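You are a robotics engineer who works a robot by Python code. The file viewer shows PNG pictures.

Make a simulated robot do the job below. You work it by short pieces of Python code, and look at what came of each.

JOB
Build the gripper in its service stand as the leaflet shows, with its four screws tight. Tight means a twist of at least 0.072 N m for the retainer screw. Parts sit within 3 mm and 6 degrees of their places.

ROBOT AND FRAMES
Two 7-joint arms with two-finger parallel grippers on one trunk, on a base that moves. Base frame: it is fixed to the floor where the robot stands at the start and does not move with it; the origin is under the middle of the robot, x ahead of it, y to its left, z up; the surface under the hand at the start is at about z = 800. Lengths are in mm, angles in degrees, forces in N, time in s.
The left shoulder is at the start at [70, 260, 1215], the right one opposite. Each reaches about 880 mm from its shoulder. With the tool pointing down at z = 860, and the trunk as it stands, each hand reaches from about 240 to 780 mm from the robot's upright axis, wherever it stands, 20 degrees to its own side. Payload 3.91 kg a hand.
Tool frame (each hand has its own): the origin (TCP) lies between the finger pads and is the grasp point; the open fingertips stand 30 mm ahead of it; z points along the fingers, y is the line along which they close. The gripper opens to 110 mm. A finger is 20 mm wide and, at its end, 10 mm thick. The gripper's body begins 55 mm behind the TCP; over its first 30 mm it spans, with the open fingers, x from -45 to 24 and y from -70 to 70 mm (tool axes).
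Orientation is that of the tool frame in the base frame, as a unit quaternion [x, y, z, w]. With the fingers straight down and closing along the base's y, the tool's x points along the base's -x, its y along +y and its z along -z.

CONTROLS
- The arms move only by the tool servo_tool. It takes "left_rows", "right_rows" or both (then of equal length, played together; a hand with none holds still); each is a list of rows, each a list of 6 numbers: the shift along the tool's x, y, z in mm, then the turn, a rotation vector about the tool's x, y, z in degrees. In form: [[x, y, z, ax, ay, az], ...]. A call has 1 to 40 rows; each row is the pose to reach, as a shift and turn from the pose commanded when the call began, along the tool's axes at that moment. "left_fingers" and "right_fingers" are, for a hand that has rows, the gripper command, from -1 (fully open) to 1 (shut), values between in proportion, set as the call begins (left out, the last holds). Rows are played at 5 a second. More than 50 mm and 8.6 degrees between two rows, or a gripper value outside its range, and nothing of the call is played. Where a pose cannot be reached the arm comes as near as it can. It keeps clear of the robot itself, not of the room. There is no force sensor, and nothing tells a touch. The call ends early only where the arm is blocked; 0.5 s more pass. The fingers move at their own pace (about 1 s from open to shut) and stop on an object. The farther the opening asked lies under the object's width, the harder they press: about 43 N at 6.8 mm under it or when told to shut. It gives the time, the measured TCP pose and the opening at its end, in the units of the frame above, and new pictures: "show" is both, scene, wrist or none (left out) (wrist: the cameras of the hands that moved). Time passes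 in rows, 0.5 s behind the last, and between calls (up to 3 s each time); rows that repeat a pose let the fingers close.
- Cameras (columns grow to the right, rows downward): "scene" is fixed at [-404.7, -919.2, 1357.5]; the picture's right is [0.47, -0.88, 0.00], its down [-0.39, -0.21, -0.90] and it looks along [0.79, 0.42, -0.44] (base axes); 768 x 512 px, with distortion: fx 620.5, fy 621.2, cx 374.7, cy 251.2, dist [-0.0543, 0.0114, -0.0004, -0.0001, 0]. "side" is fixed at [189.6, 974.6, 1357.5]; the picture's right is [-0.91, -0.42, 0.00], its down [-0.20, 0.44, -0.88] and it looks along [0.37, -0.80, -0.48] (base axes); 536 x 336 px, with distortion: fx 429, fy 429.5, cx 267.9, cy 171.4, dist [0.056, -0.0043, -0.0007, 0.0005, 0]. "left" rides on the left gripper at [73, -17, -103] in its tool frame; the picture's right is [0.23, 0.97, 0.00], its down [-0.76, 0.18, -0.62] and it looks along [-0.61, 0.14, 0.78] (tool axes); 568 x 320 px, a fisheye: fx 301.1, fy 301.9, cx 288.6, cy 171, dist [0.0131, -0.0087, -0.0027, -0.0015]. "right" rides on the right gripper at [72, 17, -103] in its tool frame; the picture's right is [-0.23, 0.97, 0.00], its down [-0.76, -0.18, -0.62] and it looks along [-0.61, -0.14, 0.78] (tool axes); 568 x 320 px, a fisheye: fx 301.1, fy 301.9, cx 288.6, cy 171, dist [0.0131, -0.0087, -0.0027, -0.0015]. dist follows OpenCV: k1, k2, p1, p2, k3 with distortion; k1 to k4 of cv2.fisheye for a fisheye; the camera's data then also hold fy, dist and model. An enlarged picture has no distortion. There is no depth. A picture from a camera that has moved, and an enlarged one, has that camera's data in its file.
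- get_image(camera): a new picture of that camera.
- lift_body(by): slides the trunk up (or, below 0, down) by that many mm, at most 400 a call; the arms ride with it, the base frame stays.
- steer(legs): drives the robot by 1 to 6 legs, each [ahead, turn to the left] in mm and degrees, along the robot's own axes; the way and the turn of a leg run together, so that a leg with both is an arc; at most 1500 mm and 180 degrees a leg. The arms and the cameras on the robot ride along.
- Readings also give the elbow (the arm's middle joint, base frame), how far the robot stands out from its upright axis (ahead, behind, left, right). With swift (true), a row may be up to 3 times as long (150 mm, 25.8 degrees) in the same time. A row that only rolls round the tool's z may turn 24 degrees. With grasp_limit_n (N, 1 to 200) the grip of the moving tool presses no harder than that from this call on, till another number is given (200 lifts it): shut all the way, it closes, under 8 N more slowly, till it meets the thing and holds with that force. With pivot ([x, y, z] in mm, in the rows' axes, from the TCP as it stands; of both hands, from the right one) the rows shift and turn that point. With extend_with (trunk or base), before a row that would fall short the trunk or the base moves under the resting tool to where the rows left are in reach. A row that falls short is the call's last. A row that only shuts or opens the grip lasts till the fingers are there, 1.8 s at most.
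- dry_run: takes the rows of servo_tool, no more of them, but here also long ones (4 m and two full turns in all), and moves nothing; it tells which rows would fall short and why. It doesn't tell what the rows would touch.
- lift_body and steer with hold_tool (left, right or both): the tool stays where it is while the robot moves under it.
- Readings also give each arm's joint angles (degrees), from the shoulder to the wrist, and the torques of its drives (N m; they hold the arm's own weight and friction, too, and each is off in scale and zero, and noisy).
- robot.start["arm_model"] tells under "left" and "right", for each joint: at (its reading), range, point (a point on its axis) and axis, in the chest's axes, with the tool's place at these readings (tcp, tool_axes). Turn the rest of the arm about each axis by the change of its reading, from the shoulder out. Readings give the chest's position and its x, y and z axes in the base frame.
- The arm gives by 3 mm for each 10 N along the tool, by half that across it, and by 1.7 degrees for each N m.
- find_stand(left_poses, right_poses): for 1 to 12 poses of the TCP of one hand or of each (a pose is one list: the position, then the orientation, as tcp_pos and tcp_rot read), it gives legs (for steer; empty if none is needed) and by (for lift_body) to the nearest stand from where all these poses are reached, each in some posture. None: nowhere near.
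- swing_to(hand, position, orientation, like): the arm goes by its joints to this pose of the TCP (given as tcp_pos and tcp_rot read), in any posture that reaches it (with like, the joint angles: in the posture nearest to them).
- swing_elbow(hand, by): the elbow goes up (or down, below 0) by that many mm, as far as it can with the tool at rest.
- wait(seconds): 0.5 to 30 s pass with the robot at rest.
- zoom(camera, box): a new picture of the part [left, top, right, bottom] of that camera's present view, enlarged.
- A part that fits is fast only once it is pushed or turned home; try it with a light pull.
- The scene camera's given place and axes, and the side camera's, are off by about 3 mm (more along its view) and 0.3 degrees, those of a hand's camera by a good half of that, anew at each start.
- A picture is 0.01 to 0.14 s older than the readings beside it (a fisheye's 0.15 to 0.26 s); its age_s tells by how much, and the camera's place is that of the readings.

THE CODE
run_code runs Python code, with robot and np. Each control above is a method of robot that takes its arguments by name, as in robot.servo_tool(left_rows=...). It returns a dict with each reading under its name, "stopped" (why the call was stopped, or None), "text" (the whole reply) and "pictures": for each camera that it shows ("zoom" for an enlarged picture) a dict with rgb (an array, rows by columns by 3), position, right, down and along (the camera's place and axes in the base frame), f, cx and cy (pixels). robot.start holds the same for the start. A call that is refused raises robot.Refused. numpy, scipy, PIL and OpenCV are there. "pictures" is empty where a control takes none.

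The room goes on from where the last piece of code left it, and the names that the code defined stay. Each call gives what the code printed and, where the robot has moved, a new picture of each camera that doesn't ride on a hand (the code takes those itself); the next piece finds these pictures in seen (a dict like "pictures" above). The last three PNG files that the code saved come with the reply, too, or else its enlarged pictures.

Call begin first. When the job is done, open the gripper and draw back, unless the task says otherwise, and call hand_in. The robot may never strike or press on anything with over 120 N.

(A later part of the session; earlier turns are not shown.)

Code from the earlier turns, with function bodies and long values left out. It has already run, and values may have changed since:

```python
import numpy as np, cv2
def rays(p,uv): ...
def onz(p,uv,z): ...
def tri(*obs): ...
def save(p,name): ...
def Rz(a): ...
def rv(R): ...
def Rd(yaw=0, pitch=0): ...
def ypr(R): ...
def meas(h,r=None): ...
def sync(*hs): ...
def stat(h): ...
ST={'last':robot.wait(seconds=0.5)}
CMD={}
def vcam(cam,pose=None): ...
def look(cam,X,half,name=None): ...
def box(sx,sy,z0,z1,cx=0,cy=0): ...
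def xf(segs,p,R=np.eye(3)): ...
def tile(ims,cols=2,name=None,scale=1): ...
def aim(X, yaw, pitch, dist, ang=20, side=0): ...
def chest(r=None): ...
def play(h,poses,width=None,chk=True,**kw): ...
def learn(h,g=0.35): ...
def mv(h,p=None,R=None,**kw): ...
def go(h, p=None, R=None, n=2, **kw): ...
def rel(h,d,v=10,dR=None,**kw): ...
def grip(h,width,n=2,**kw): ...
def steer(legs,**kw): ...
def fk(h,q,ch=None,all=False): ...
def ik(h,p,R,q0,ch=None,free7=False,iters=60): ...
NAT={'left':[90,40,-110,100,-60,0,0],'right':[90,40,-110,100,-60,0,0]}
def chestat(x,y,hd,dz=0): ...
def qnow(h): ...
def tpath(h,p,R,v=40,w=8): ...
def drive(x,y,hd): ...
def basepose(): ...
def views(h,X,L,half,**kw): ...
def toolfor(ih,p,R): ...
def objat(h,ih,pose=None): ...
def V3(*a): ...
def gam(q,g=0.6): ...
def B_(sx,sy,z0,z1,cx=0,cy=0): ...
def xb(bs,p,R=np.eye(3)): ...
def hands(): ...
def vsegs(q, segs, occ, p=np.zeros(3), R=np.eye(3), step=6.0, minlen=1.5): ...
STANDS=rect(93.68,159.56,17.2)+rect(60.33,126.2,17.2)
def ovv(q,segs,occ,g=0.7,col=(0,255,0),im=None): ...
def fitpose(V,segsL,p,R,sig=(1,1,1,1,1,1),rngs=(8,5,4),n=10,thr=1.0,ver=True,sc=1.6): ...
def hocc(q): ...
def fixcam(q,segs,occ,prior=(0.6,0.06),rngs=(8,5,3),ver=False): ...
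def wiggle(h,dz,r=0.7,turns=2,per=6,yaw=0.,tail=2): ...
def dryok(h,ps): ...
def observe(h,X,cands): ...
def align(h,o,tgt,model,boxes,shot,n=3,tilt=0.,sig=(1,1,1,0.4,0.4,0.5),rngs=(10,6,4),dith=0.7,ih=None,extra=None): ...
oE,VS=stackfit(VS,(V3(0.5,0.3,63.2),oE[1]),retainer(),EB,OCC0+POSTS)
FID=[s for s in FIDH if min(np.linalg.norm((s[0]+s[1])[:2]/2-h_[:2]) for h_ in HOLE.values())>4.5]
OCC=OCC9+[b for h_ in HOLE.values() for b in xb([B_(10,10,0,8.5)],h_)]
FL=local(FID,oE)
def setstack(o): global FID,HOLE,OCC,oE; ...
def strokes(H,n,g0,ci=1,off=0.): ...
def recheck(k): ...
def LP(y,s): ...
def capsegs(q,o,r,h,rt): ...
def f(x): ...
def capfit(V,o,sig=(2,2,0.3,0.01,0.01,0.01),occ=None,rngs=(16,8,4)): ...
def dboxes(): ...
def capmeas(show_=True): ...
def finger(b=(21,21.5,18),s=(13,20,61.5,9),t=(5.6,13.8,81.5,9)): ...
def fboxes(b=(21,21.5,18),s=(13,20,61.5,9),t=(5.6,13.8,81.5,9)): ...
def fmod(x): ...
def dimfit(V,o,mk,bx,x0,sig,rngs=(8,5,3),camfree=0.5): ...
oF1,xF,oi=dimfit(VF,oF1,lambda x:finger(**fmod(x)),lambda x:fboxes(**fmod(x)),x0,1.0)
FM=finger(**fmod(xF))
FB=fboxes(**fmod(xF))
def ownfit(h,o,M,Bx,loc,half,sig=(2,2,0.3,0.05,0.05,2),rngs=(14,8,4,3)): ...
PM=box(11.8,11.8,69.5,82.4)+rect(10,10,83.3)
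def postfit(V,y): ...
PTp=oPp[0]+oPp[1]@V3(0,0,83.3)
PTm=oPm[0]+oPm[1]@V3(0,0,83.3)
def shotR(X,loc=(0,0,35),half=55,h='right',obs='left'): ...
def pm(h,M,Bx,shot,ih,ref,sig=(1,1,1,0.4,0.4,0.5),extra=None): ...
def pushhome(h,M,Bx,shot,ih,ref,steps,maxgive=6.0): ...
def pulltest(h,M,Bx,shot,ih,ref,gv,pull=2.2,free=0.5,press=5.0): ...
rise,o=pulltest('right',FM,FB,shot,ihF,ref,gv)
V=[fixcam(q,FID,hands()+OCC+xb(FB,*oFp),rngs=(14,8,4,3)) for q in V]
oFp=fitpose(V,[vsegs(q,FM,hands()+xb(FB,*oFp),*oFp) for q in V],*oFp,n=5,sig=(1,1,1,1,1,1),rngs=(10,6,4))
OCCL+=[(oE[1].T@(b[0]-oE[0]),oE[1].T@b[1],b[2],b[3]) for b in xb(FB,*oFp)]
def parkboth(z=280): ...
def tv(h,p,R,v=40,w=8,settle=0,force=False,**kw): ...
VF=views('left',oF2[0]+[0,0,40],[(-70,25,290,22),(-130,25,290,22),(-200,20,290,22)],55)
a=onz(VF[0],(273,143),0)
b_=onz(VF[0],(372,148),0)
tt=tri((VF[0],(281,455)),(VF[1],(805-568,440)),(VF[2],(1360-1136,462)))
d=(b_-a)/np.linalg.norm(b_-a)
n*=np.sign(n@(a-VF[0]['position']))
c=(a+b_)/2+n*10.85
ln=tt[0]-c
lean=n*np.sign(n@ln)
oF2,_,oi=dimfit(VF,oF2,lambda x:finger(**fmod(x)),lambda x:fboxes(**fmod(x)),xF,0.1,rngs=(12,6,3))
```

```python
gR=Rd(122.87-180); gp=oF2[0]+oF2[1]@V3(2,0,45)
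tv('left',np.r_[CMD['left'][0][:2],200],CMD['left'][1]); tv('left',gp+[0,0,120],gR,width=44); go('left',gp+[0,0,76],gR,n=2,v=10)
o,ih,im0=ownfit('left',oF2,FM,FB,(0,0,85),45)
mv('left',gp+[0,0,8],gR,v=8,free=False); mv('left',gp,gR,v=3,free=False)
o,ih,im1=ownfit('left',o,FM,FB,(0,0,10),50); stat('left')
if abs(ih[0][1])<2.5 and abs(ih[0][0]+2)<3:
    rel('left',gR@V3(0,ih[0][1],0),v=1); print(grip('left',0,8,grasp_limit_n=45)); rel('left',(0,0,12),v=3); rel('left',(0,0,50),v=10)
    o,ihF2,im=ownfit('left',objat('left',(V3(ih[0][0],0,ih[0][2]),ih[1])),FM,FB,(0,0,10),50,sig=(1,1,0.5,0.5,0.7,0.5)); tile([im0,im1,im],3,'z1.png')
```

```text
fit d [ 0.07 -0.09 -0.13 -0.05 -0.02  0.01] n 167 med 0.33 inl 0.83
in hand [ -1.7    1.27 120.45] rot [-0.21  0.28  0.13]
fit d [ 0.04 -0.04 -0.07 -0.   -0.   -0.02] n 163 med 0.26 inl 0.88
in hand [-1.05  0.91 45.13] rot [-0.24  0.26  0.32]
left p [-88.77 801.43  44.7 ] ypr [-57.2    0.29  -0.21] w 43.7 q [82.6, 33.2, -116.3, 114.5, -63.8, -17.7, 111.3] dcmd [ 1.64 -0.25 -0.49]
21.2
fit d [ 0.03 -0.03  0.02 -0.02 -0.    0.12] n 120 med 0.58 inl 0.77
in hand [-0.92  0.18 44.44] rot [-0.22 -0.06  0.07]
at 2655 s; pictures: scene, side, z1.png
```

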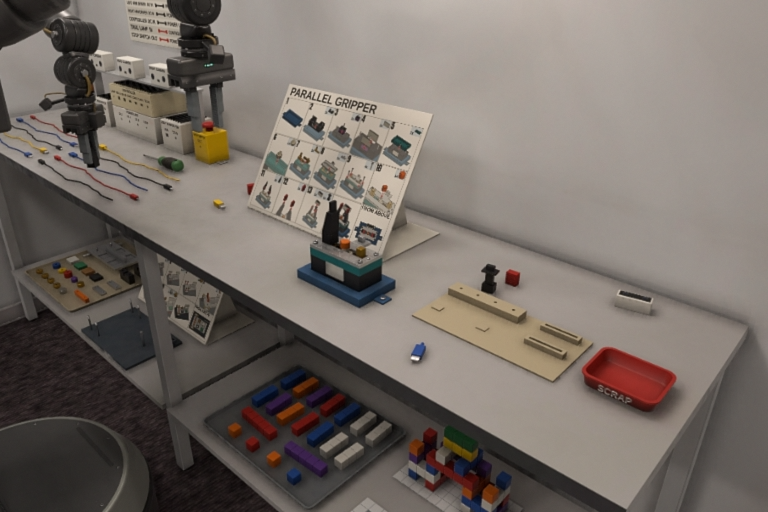

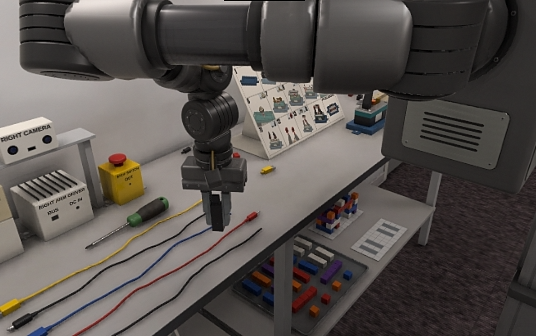

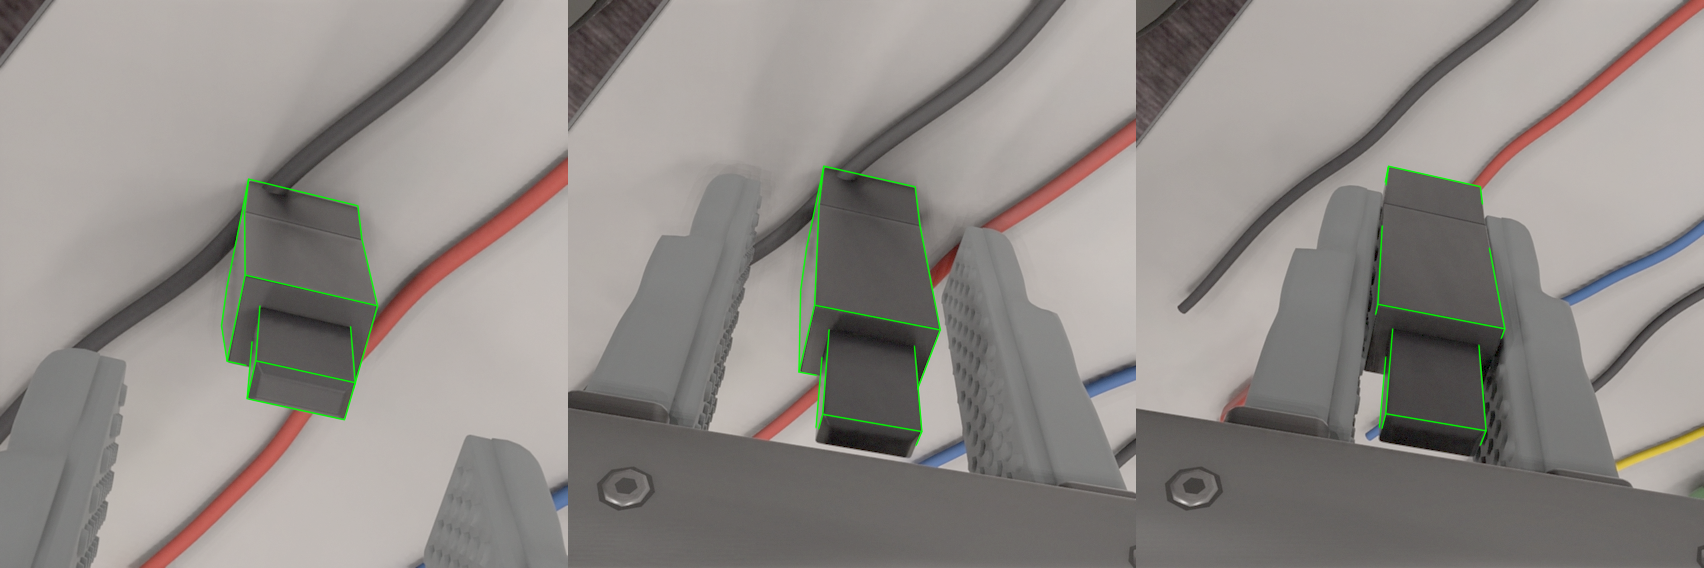

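```python
mv('left',CMD['left'][0]+[0,0,110]); b=basepose(); tv('left',V3(b[0]+430,b[1]+330,280),Rd(-90))
X=V3(160,486,12); tv('right',V3(-20,450,300),Rd(60),width=110)
for a in [(40,20,330,22),(20,25,330,22),(300,15,300,22),(270,10,300,22),(330,20,320,22)]:
    p,R=aim(X,*a); m7,mm,em,q,ps=tpath('right',p,R); print(a,p,round(m7),round(mm),round(em,1),q.round())
print(vcam('side')['position'])
s=look('side',X,60); s2=look('scene',X,60); tile([gam(s,0.7),gam(s2,0.7)],2,'z1.png')
```

```text
(40, 20, 330, 22) [ 69.66 410.2  185.07] 48 18 0.0 [ 101.   28. -115.  103.  -52.   -6.  123.]
(20, 25, 330, 22) [ 35.43 440.66 174.14] 15 17 0.0 [ 100.   22. -116.  113.  -56.  -23.  157.]
(300, 15, 300, 22) [117.83 559.04 170.74] 58 -13 0.0 [ 108.  -27. -160.   62.  -35.   40. -113.]
(270, 10, 300, 22) [160.   556.18 177.48] 58 -26 0.0 [  99.  -27. -173.   38.  -26.   62.  -85.]
(330, 20, 320, 22) [ 63.67 541.62 177.64] 37 2 0.0 [ 115.  -18. -144.   89.  -43.   11. -135.]
[-601.15 1270.41  558.29]
at 2660 s; pictures: scene, side, z1.png
```

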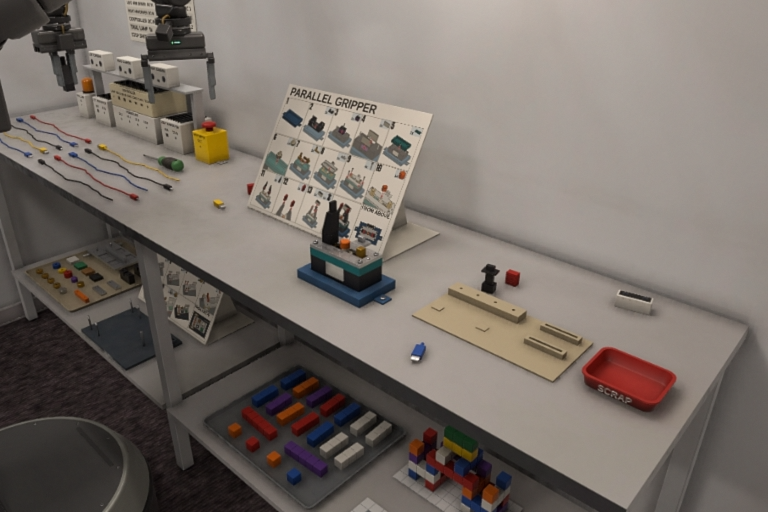

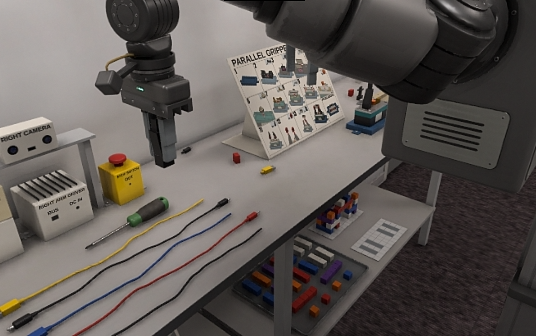

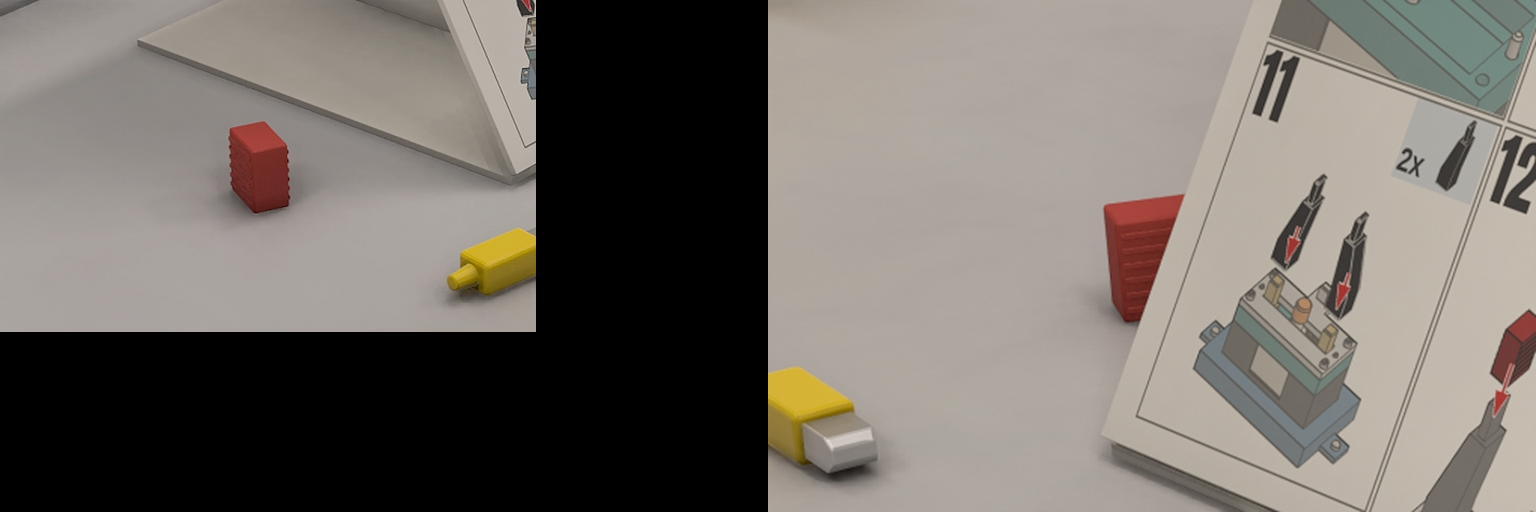

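```python
VP=[];VW=[]
for a in [(25,25,330,22),(335,20,320,22),(290,5,310,22)]:
    try: tv('right',*aim(X+[5,10,0],*a))
    except RuntimeError as e: print(a,e); continue
    VP.append(look('right',X+[5,10,0],40)); VW.append(look('right',X+[0,-40,40],150))
tile([gam(q,0.7) for q in VP],3,'z1.png'); tile([gam(q,0.7) for q in VW],3,'z2.png')
```

```text
(335, 20, 320, 22) path bad: m7 35 margin -13 err 0.0 q [ 121.  -25. -156.   92.  -26.   13. -132.]
(290, 5, 310, 22) path bad: m7 35 margin -19 err 0.0 q [ 109.  -22. -166.   57.  -18.   50.  -98.]
at 2663 s; pictures: scene, side, z1.png, z2.png
```

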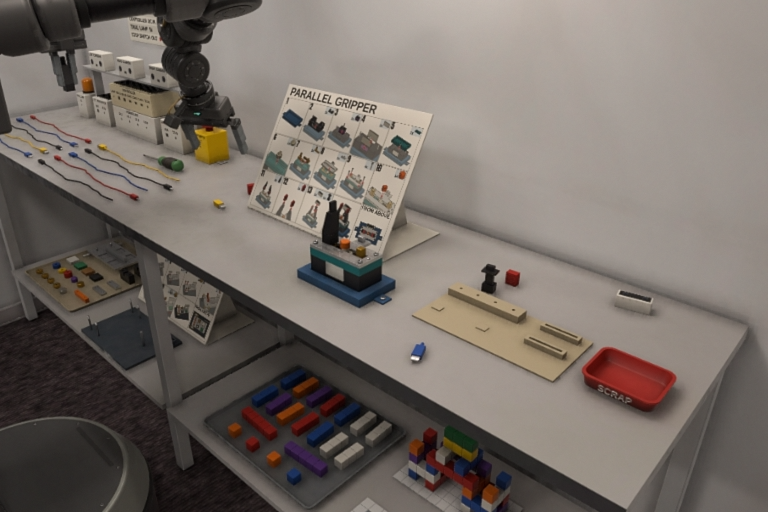

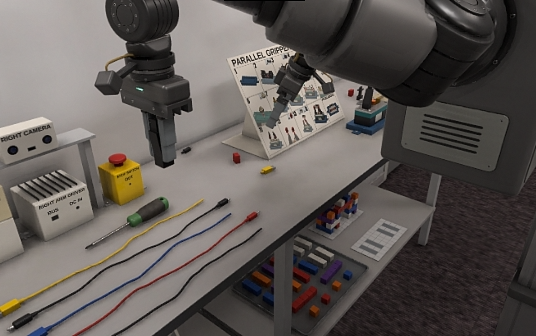

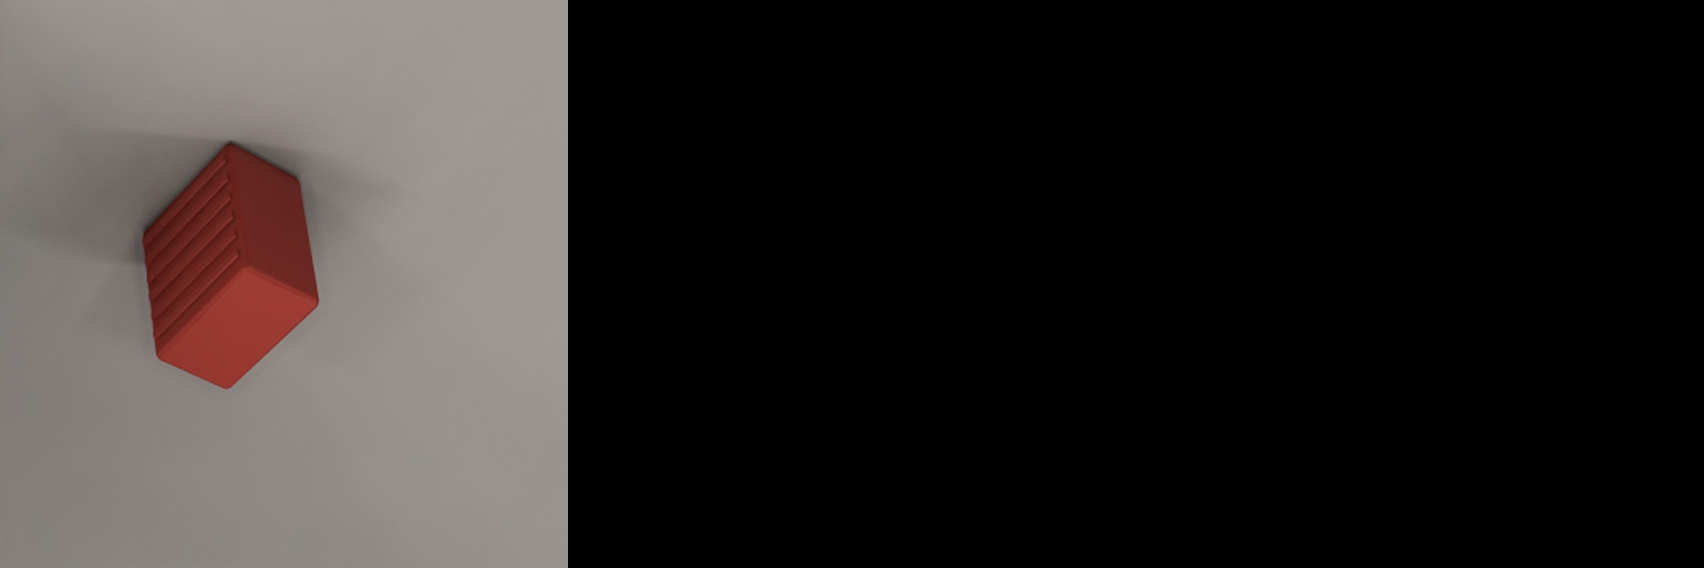

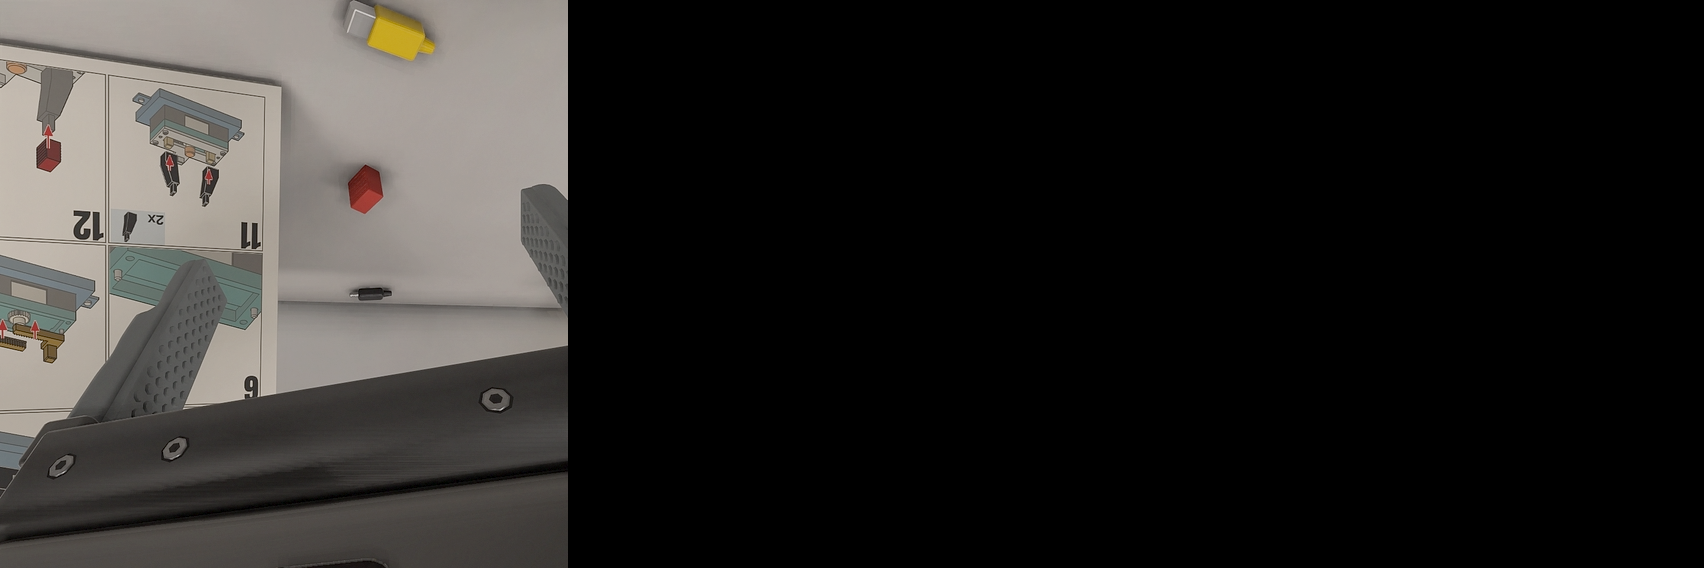

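```python
q=VP[0]; A,B,D=[onz(q,u,0) for u in((231,142),(300,180),(143,235))]; print(A,B,D,np.linalg.norm(B-A),np.linalg.norm(D-A))
cen=(B+D)/2; lg=D-A; yawP=np.degrees(np.arctan2(lg[1],lg[0])); print(cen,yawP)
def pad(x): return box(x[0],x[1],0,x[2])
def padb(x): return [B_(x[0],x[1],0,x[2])]
oP2,xP,oi=dimfit(VP,(cen,Rz(yawP)),pad,padb,np.array([21.,13,26]),1.5,rngs=(12,6,3),camfree=0.1)
print('leaflet corner',onz(VW[0],(281,87),3),onz(VW[0],(0,43),3))
print('side',onz(s,(516,176),3),onz(s,(138,41),3),'scene',onz(s2,(1102-768,436),4))
save(ovv(q,xf(pad(xP),*oi[0]),xb(padb(xP),*oi[0]),0.7),'z1.png')
# leaflet edge: rays through the picture's edge, cut with the plane Y=const and with the leaflet's plane
for u in((281,87),(279,200),(278,300),(276,390)):
    d=rays(VW[0],u)[0]; o_=VW[0]['position']; nrm=V3(265,0,-137); t=((V3(108,0,0)-o_)@nrm)/(d@nrm); print(o_+d*t)
```

```text
[148.76 486.75   0.  ] [154.43 498.71   0.  ] [168.23 477.64   0.  ] 13.239428028797787 21.495954066346254
[161.33 488.17   0.  ] -25.06578299703209
pose [161.13 487.9   -0.02] [  0.     0.   -23.27] dims [21.66 13.61 24.09]
leaflet corner [ 96.98 423.6    3.  ] [ 95.63 286.97   3.  ]
side [ 96.43 422.49   3.  ] [286.05 425.41   3.  ] scene [ 95.96 422.29   4.  ]
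[104.14 424.2   -7.47]
[135.4  423.96  53.01]
[163.04 424.2  106.46]
[187.9  423.76 154.54]
at 2663 s; pictures: z1.png
```

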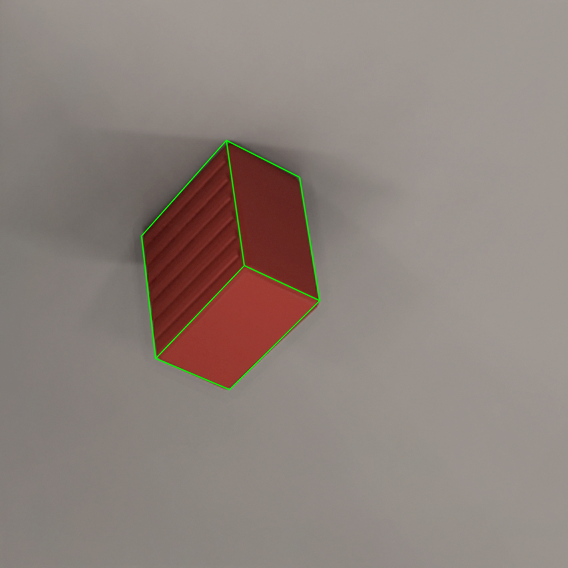

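```python
gR=Rd(270-23.3,10); cP=oP2[0]+[0,0,15]; gp=cP-gR@V3(0,0,22); print(gp)
for y0 in (567,650,720):
    q,e,m=ik('right',gp,gR,NAT['right'],chestat(-505,y0,0,0)); q2,e2,m2=ik('right',gp+[0,20,130],gR,q,chestat(-505,y0,0,0)); print(y0,round(e,1),round(m),q.round(),round(m2),q2.round())
cs=np.array([[x,y,z] for x in(-45,24) for y in(-70,70) for z in(-55,-85)]); print((gp+cs@gR.T).round())
print(chest()[0])
```

```text
[162.64 491.41  36.65]
567 0.0 -28 [  85.  -22. -175.   25.  -32.   63.  -73.] -20 [ 101.  -23. -167.   36.  -42.   67.  -80.]
650 0.0 -10 [  86.  -12. -157.   28.  -55.   50. -101.] -3 [ 101.  -13. -150.   37.  -67.   52. -106.]
720 0.0 3 [  86.   -4. -144.   29.  -65.   39. -115.] 7 [ 102.   -2. -140.   42.  -73.   41. -114.]
[[ 85. 487.  99.]
 [ 87. 492. 128.]
 [213. 432.  99.]
 [215. 437. 128.]
 [111. 550.  87.]
 [114. 554. 116.]
 [240. 494.  87.]
 [242. 499. 116.]]
[-502.33  568.02  466.8 ]
at 2663 s; pictures: none, as the robot has not moved
```

```python
for y0 in (567,650):
  for hd in (15,25,35):
    q,e,m=ik('right',gp,gR,NAT['right'],chestat(-503,y0,hd,30)); q2,e2,m2=ik('right',gp+[0,20,130],gR,q,chestat(-503,y0,hd,30)); print(y0,hd,round(e,1),round(m),q.round(),round(m2),q2.round(), fk('right',q,chestat(-503,y0,hd,30),True)[2][[3,5]].round().tolist())
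```

```text
567 15 0.0 16 [  86.    7. -128.   47.  -68.   21.  -98.] 14 [ 103.    7. -133.   60.  -70.   31.  -91.] [[1.0, 408.0, 400.0], [176.0, 522.0, 224.0]]
567 25 0.0 18 [  89.   26. -125.   68.  -66.   12.  -88.] 14 [ 106.   25. -131.   78.  -70.   23.  -82.] [[49.0, 377.0, 419.0], [176.0, 522.0, 224.0]]
567 35 0.0 18 [  90.   44. -124.   81.  -66.    6.  -83.] 12 [ 110.   42. -132.   91.  -72.   17.  -78.] [[81.0, 362.0, 426.0], [176.0, 522.0, 224.0]]
650 15 0.0 17 [  88.   20. -126.   59.  -67.   15. -100.] 14 [ 105.   19. -132.   70.  -70.   25.  -93.] [[10.0, 411.0, 411.0], [176.0, 522.0, 224.0]]
650 25 0.0 18 [  89.   38. -124.   75.  -66.    8.  -94.] 13 [ 108.   36. -131.   85.  -71.   18.  -88.] [[45.0, 386.0, 423.0], [176.0, 522.0, 224.0]]
650 35 0.0 17 [  89.   55. -123.   86.  -67.    2.  -91.] 9 [ 113.   54. -133.   95.  -75.   12.  -85.] [[68.0, 372.0, 426.0], [176.0, 522.0, 224.0]]
at 2663 s; pictures: none, as the robot has not moved
```

```python
b=basepose(); tv('right',V3(20,420,280),Rd(90)); tv('left',V3(b[0]+520,b[1]+200,280),Rd(-90))
steer([[0,20]])
tv('right',V3(90,560,260),Rd(170)); tv('right',gp-gR[:,2]*130+[0,10,0],gR,width=40); go('right',gp-gR[:,2]*80,gR,n=2,v=10); stat('right')
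PMd=pad(xP); PBx=padb(xP)
o,ih,im0=ownfit('right',oP2,PMd,PBx,(0,0,105),30)
s=look('side',V3(160,470,90),130); s2=look('scene',V3(160,470,110),150); save(im0,'z1.png'); tile([gam(s,0.7),gam(s2,0.7)],2,'z2.png')
```

```text
base [-504.16  570.64   20.12]
right p [168.97 504.36 115.2 ] ypr [-113.4    10.01    0.12] w 40.1 q [94.6, 16.8, -128.2, 62.9, -68.6, 20.2, -89.8] dcmd [ 0.83  0.19 -0.23]
fit d [ 0.1   0.16  0.35 -0.01 -0.   -0.1 ] n 67 med 0.34 inl 0.75
in hand [  1.73  -1.16 115.67] rot [ -7.47   7.92 -88.31]
at 2677 s; pictures: scene, side, z1.png, z2.png
```

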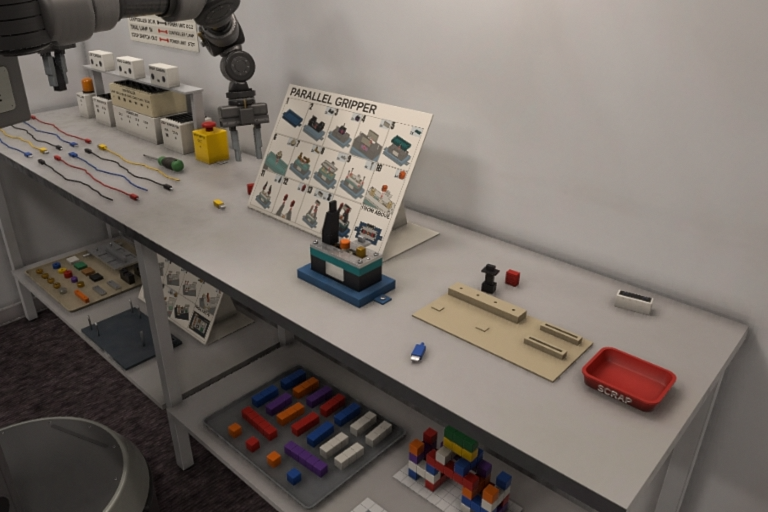

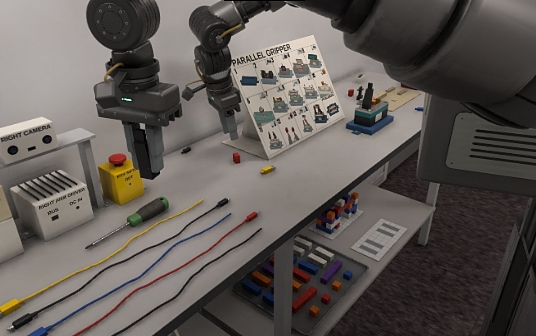

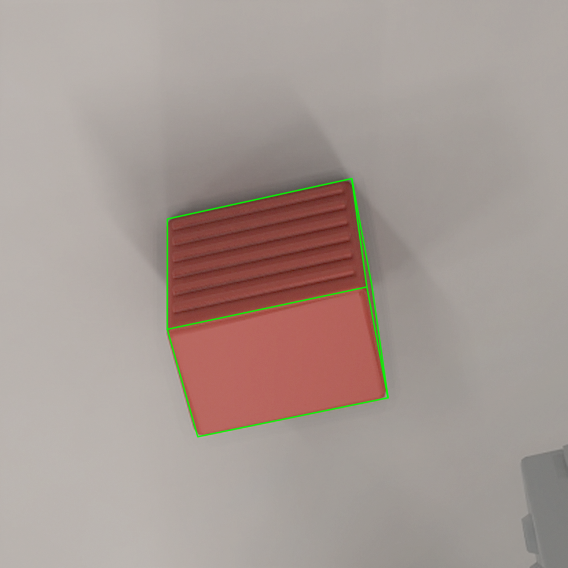

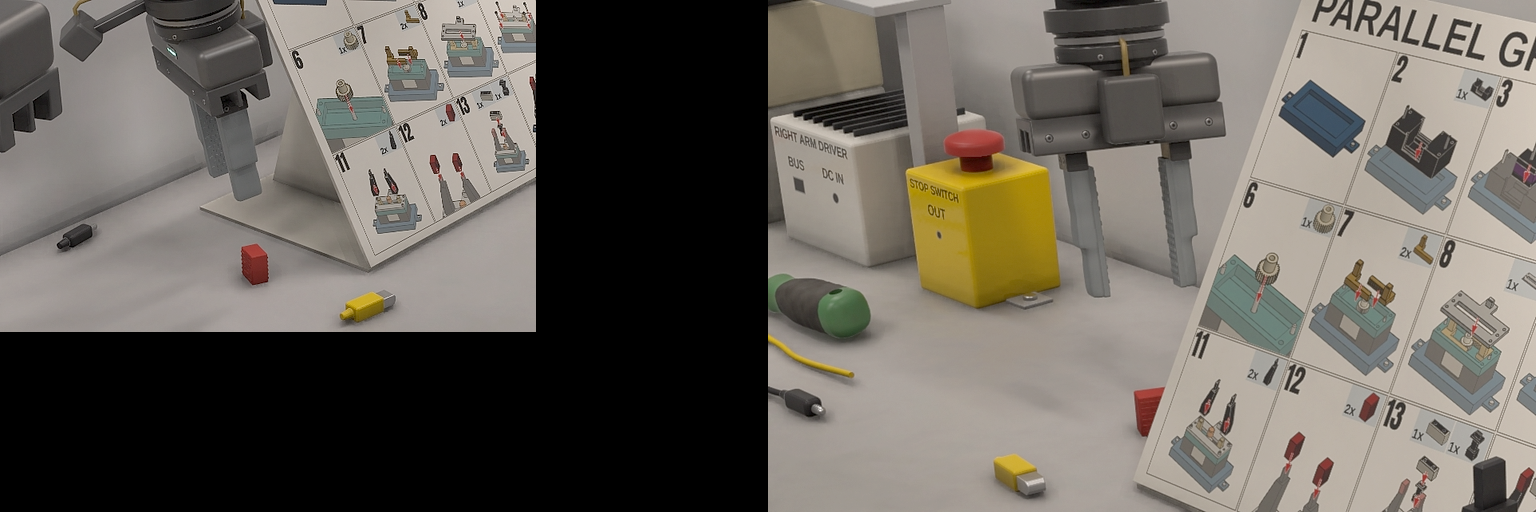

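```python
oP2=o; yw=rv(oP2[1])[2]; gR=Rd(270+yw,10); gp=oP2[0]*[1,1,0]+[0,0,15.5]-gR@V3(0,0,22); print(oP2[0],yw)
mv('right',gp-gR[:,2]*10,gR,v=8,free=False); mv('right',gp,gR,v=2.5,free=False)
o,ih,im1=ownfit('right',oP2,PMd,PBx,(0,0,25),28); stat('right')
if abs(ih[0][1])<2.5:
    rel('right',gR@V3(0,ih[0][1]-0.3,0),v=1); print(grip('right',0,8,grasp_limit_n=45)); rel('right',(0,1,12),v=3); rel('right',(0,12,60),v=10)
    o,ihP2,im=ownfit('right',objat('right',(V3(ih[0][0],0.3,ih[0][2]),ih[1])),PMd,PBx,(0,0,25),28,sig=(1,1,0.4,0.5,0.5,0.7)); tile([im1,im],2,'z1.png'); print(rv(o[1]))
```

```text
[161.17 487.19   0.78] -24.645401093429378
fit d [-0.03 -0.04 -0.06  0.01 -0.01  0.01] n 67 med 0.36 inl 0.85
in hand [ 3.03 -0.56 36.45] rot [ -7.76   7.93 -89.56]
right p [162.61 492.03  36.7 ] ypr [-114.83   10.     -0.01] w 40.1 q [84.7, 16.4, -126.8, 55.6, -64.8, 15.9, -92.0] dcmd [-0.15  1.37 -0.47]
20.9
fit d [-0.02 -0.03 -0.09  0.13 -0.04  0.04] n 24 med 0.09 inl 1.00
in hand [ 2.82 -0.62 36.6 ] rot [ -8.25   8.57 -89.56]
[  0.76  -0.02 -24.93]
at 2687 s; pictures: scene, side, z1.png
```

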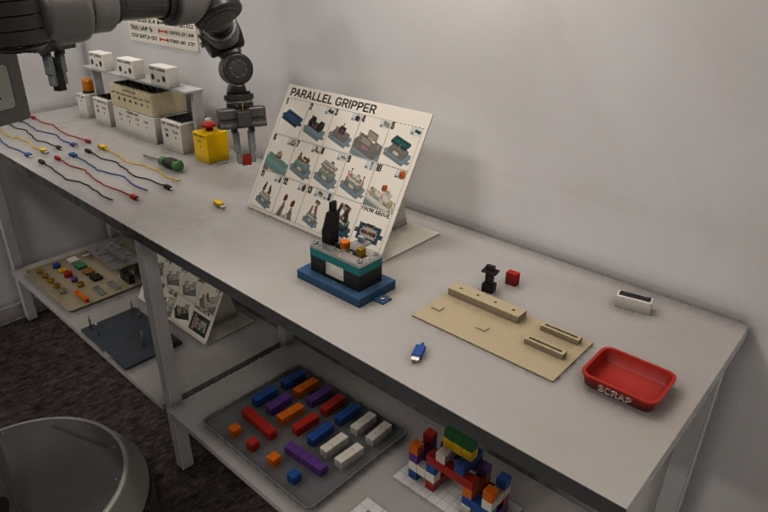

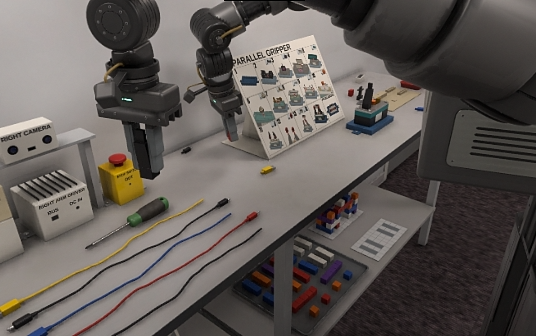

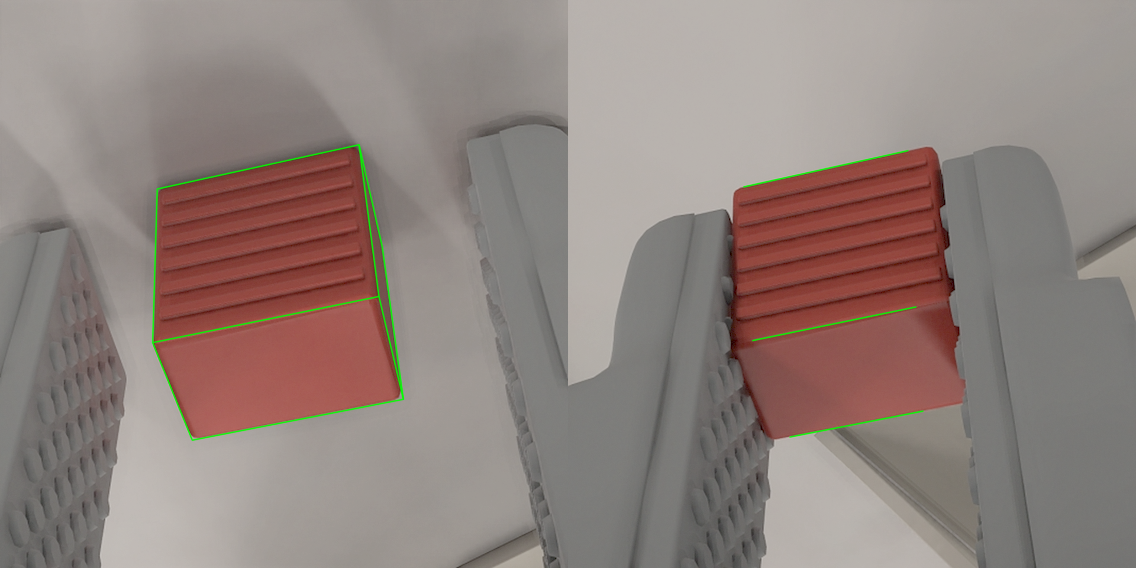

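```python
ihP2=(V3(ihP2[0][0],0.25,ihP2[0][2]),ihP2[1])
tv('right',V3(130,560,250),Rd(235,0)); tv('right',V3(40,500,280),Rd(140))
parkboth(); drive(-510,0,0); print(ST['last']['left_width'],ST['last']['right_width'])
observe('right',PTm+[0,0,10],[(125,32,330,15),(120,32,330,15)])
V=[look('right',V3(0,-10,70),65),look('scene',V3(0,0,75),75)]
V=[fixcam(q,STANDS,hocc(q)+OCC,rngs=(14,8,4,3)) for q in V]
o=fitpose(V,[vsegs(q,FL,hocc(q)+OCC,*oE) for q in V],*oE,n=5,sig=(1,1,0.3,0.05,0.05,1),rngs=(6,4,3)); setstack(o); print('stack',o[0],rv(o[1]))
V=[fixcam(q,FID,hocc(q)+OCC,rngs=(8,4,3)) for q in V]
oPm,i2=postfit(V,-38.8); PTm=oPm[0]+oPm[1]@V3(0,0,83.3); print(PTm-oE[0]); tile([ovv(q,FID,hocc(q)+OCC) for q in V],2,'z1.png'); tile(i2,2,'z2.png')
```

```text
base [-500.22  569.41   90.22]
base [-502.9   568.59   89.22]
base [-515.19  -16.5    88.52]
base [-510.83   -9.14   -0.48]
21.2 20.9
observer (125, 32, 330, 15) [  72.14 -142.52  270.01]
fit d [ 0.14  0.56 -0.05  0.03  0.03 -0.04] n 448 med 0.65 inl 0.83
stack [ 0.83 -0.49 62.55] [-0.04 -0.07 -0.09]
fit d [ 0.08 -0.11  0.03 -0.06 -0.06  0.14] n 108 med 0.30 inl 0.90
post [ -0.28 -38.85   0.91] [-0.21 -0.32 -0.01]
[ -0.75 -38.55  21.66]
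at 2713 s; pictures: scene, side, z1.png, z2.png
```

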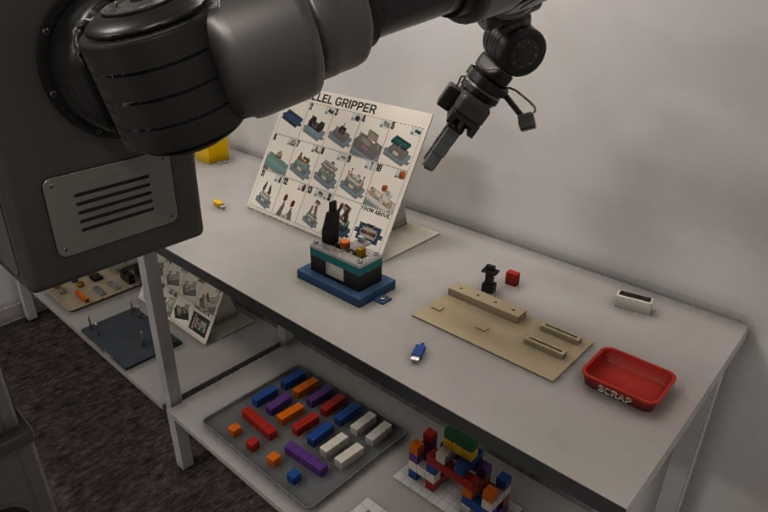

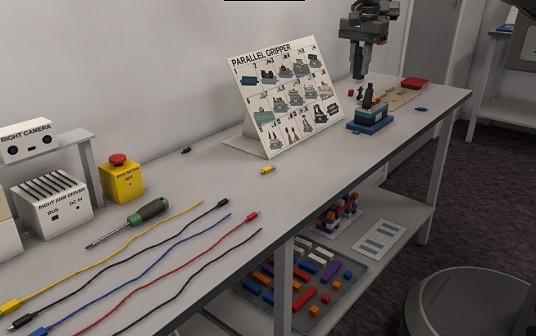

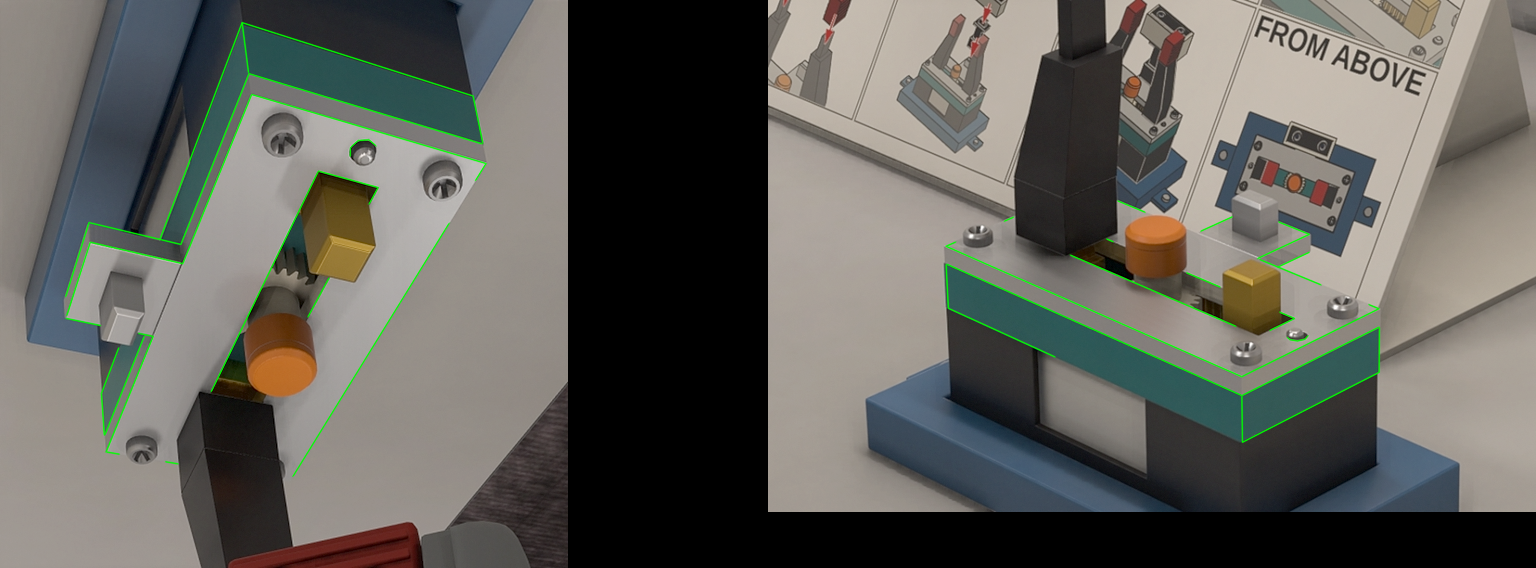

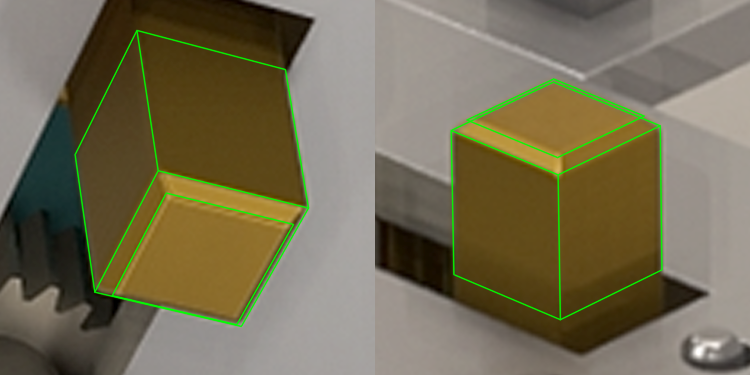

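```python
tgt=(PTm+[0,0,3.5],Rz(90+rv(oE[1])[2])); tp,tR=toolfor(ihF2,*tgt); print(tp,ypr(tR))
tv('left',V3(-50,60,250),tR); tv('left',np.r_[tp[:2],225],tR); mv('left',tp+[0,0,30],tR,v=15); go('left',tp+[0,0,6],tR,n=2,v=8); mv('left',tp,tR,v=2,free=False)
shot=shotR(PTm+[0,0,12],h='left',obs='right')
o=align('left',tgt,tgt,FM,FB,shot,n=3,tilt=1.0,ih=ihF2,extra=xf(PM,*oPm))
```

```text
[  0.07 -38.17 132.15] [-90.02  -0.06  -0.22]
pose [ -0.19 -39.2   87.92] [-0.43 -0.12 89.89] fit moved [0.12 0.32 0.53]
pose [  0.01 -39.12  88.67] [ 0.16  0.13 90.  ] fit moved [0.13 0.18 0.57]
pose [ -0.05 -39.23  88.59] [ 0.22  0.11 89.99] fit moved [0.1  0.21 0.5 ]
ALIGN scatter [0.1  0.07 0.27] tilt left [ 0. -0. -0.]
at 2724 s; pictures: scene, side, z1.png, z2.png
```

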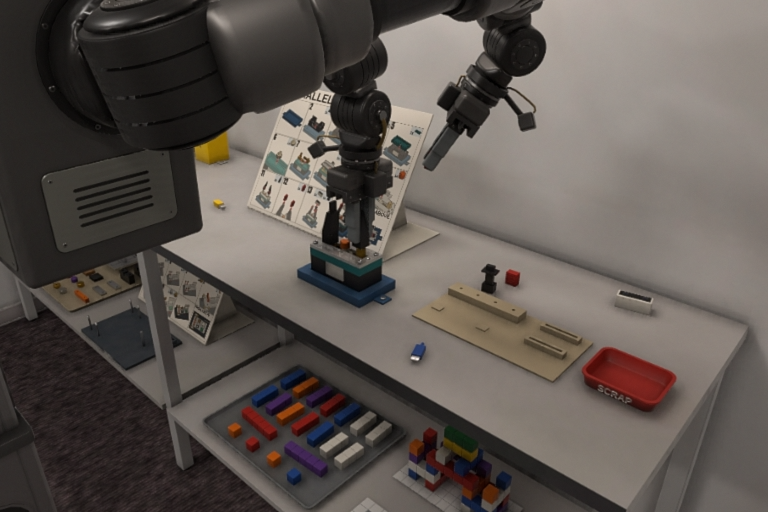

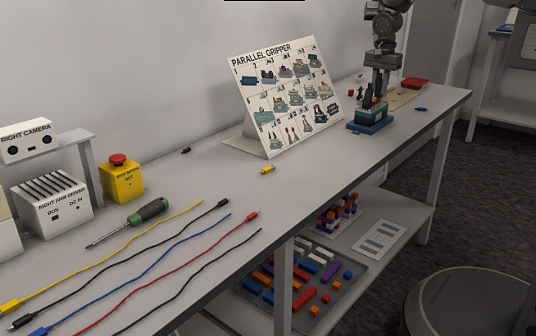

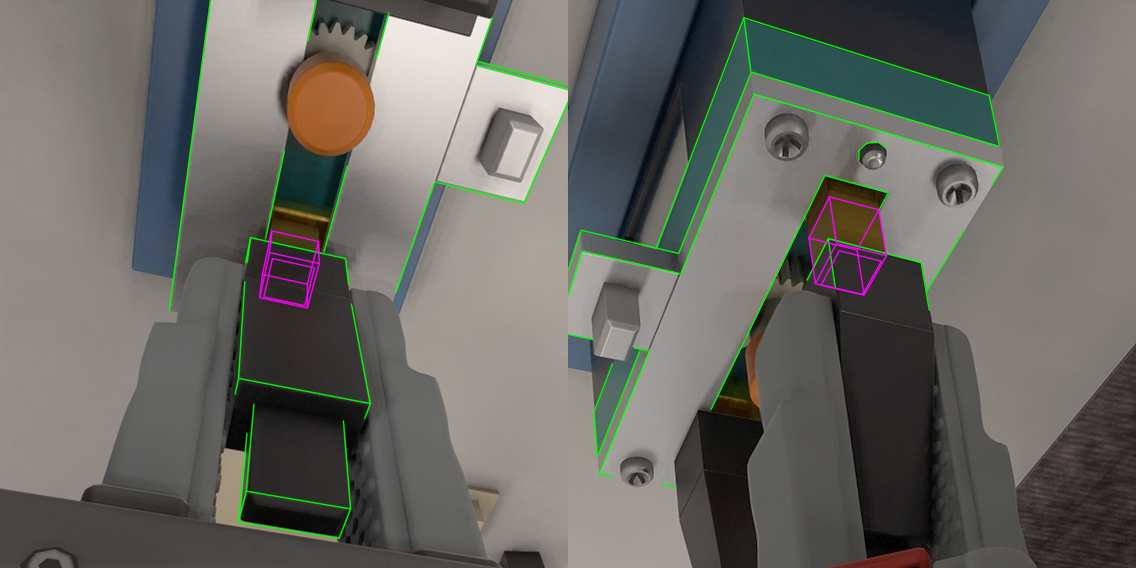

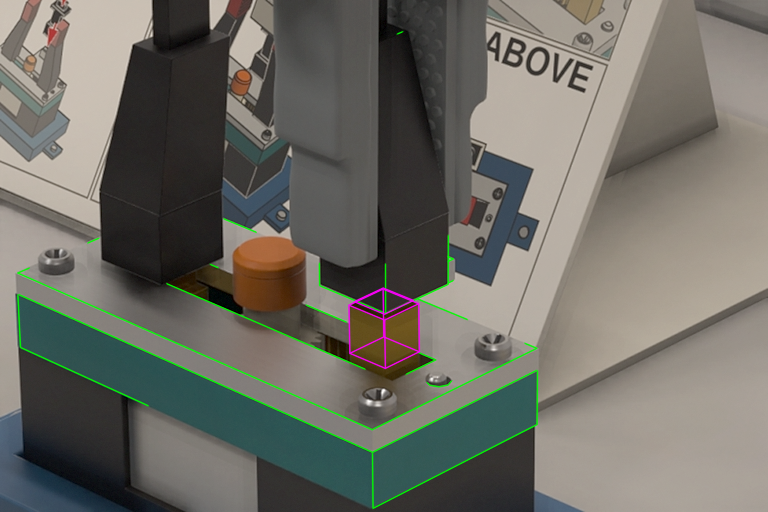

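```python
ref=(PTm,tgt[1])
dv=wiggle('left',7,r=0.35,turns=3); o,gv=pm('left',FM,FB,shot,ihF2,ref)
if gv[2]<1.6: o,gv=pushhome('left',FM,FB,shot,ihF2,ref,[3,3,2,2,2,2,2,1.5,1.5])
```

```text
wiggle dev [0.42 0.72 0.71] [ 0.1   0.22 -0.07]
part-ref [ 0.52  0.67 -3.84] rot [0.15 0.14 0.03] | give [ 0.52  0.67 -0.34] tq1 16.5
part-ref [ 0.77  0.65 -6.44] rot [0.32 0.29 0.54] | give [0.77 0.65 0.06] tq1 17.0
part-ref [ 0.77  0.63 -9.05] rot [0.36 0.37 0.54] | give [0.77 0.63 0.45] tq1 16.5
part-ref [  0.94   0.54 -10.59] rot [0.18 0.34 0.6 ] | give [0.94 0.54 0.91] tq1 16.4
part-ref [ -0.05   0.46 -13.73] rot [0.38 0.38 0.45] | give [-0.05  0.46 -0.23] tq1 17.2
part-ref [  0.27   0.51 -14.84] rot [-0.12  0.23  0.32] | give [0.27 0.51 0.66] tq1 15.5
part-ref [  0.28   0.44 -14.82] rot [-0.14  0.07  0.44] | give [0.28 0.44 2.68] tq1 14.2
part-ref [  0.2    0.36 -14.85] rot [-0.14 -0.04  0.28] | give [0.2  0.36 4.65] tq1 12.8
part-ref [  0.21   0.36 -14.88] rot [-0.18 -0.11  0.5 ] | give [0.21 0.36 6.12] tq1 11.5
at 2739 s; pictures: scene, side, z1.png, z2.png
```

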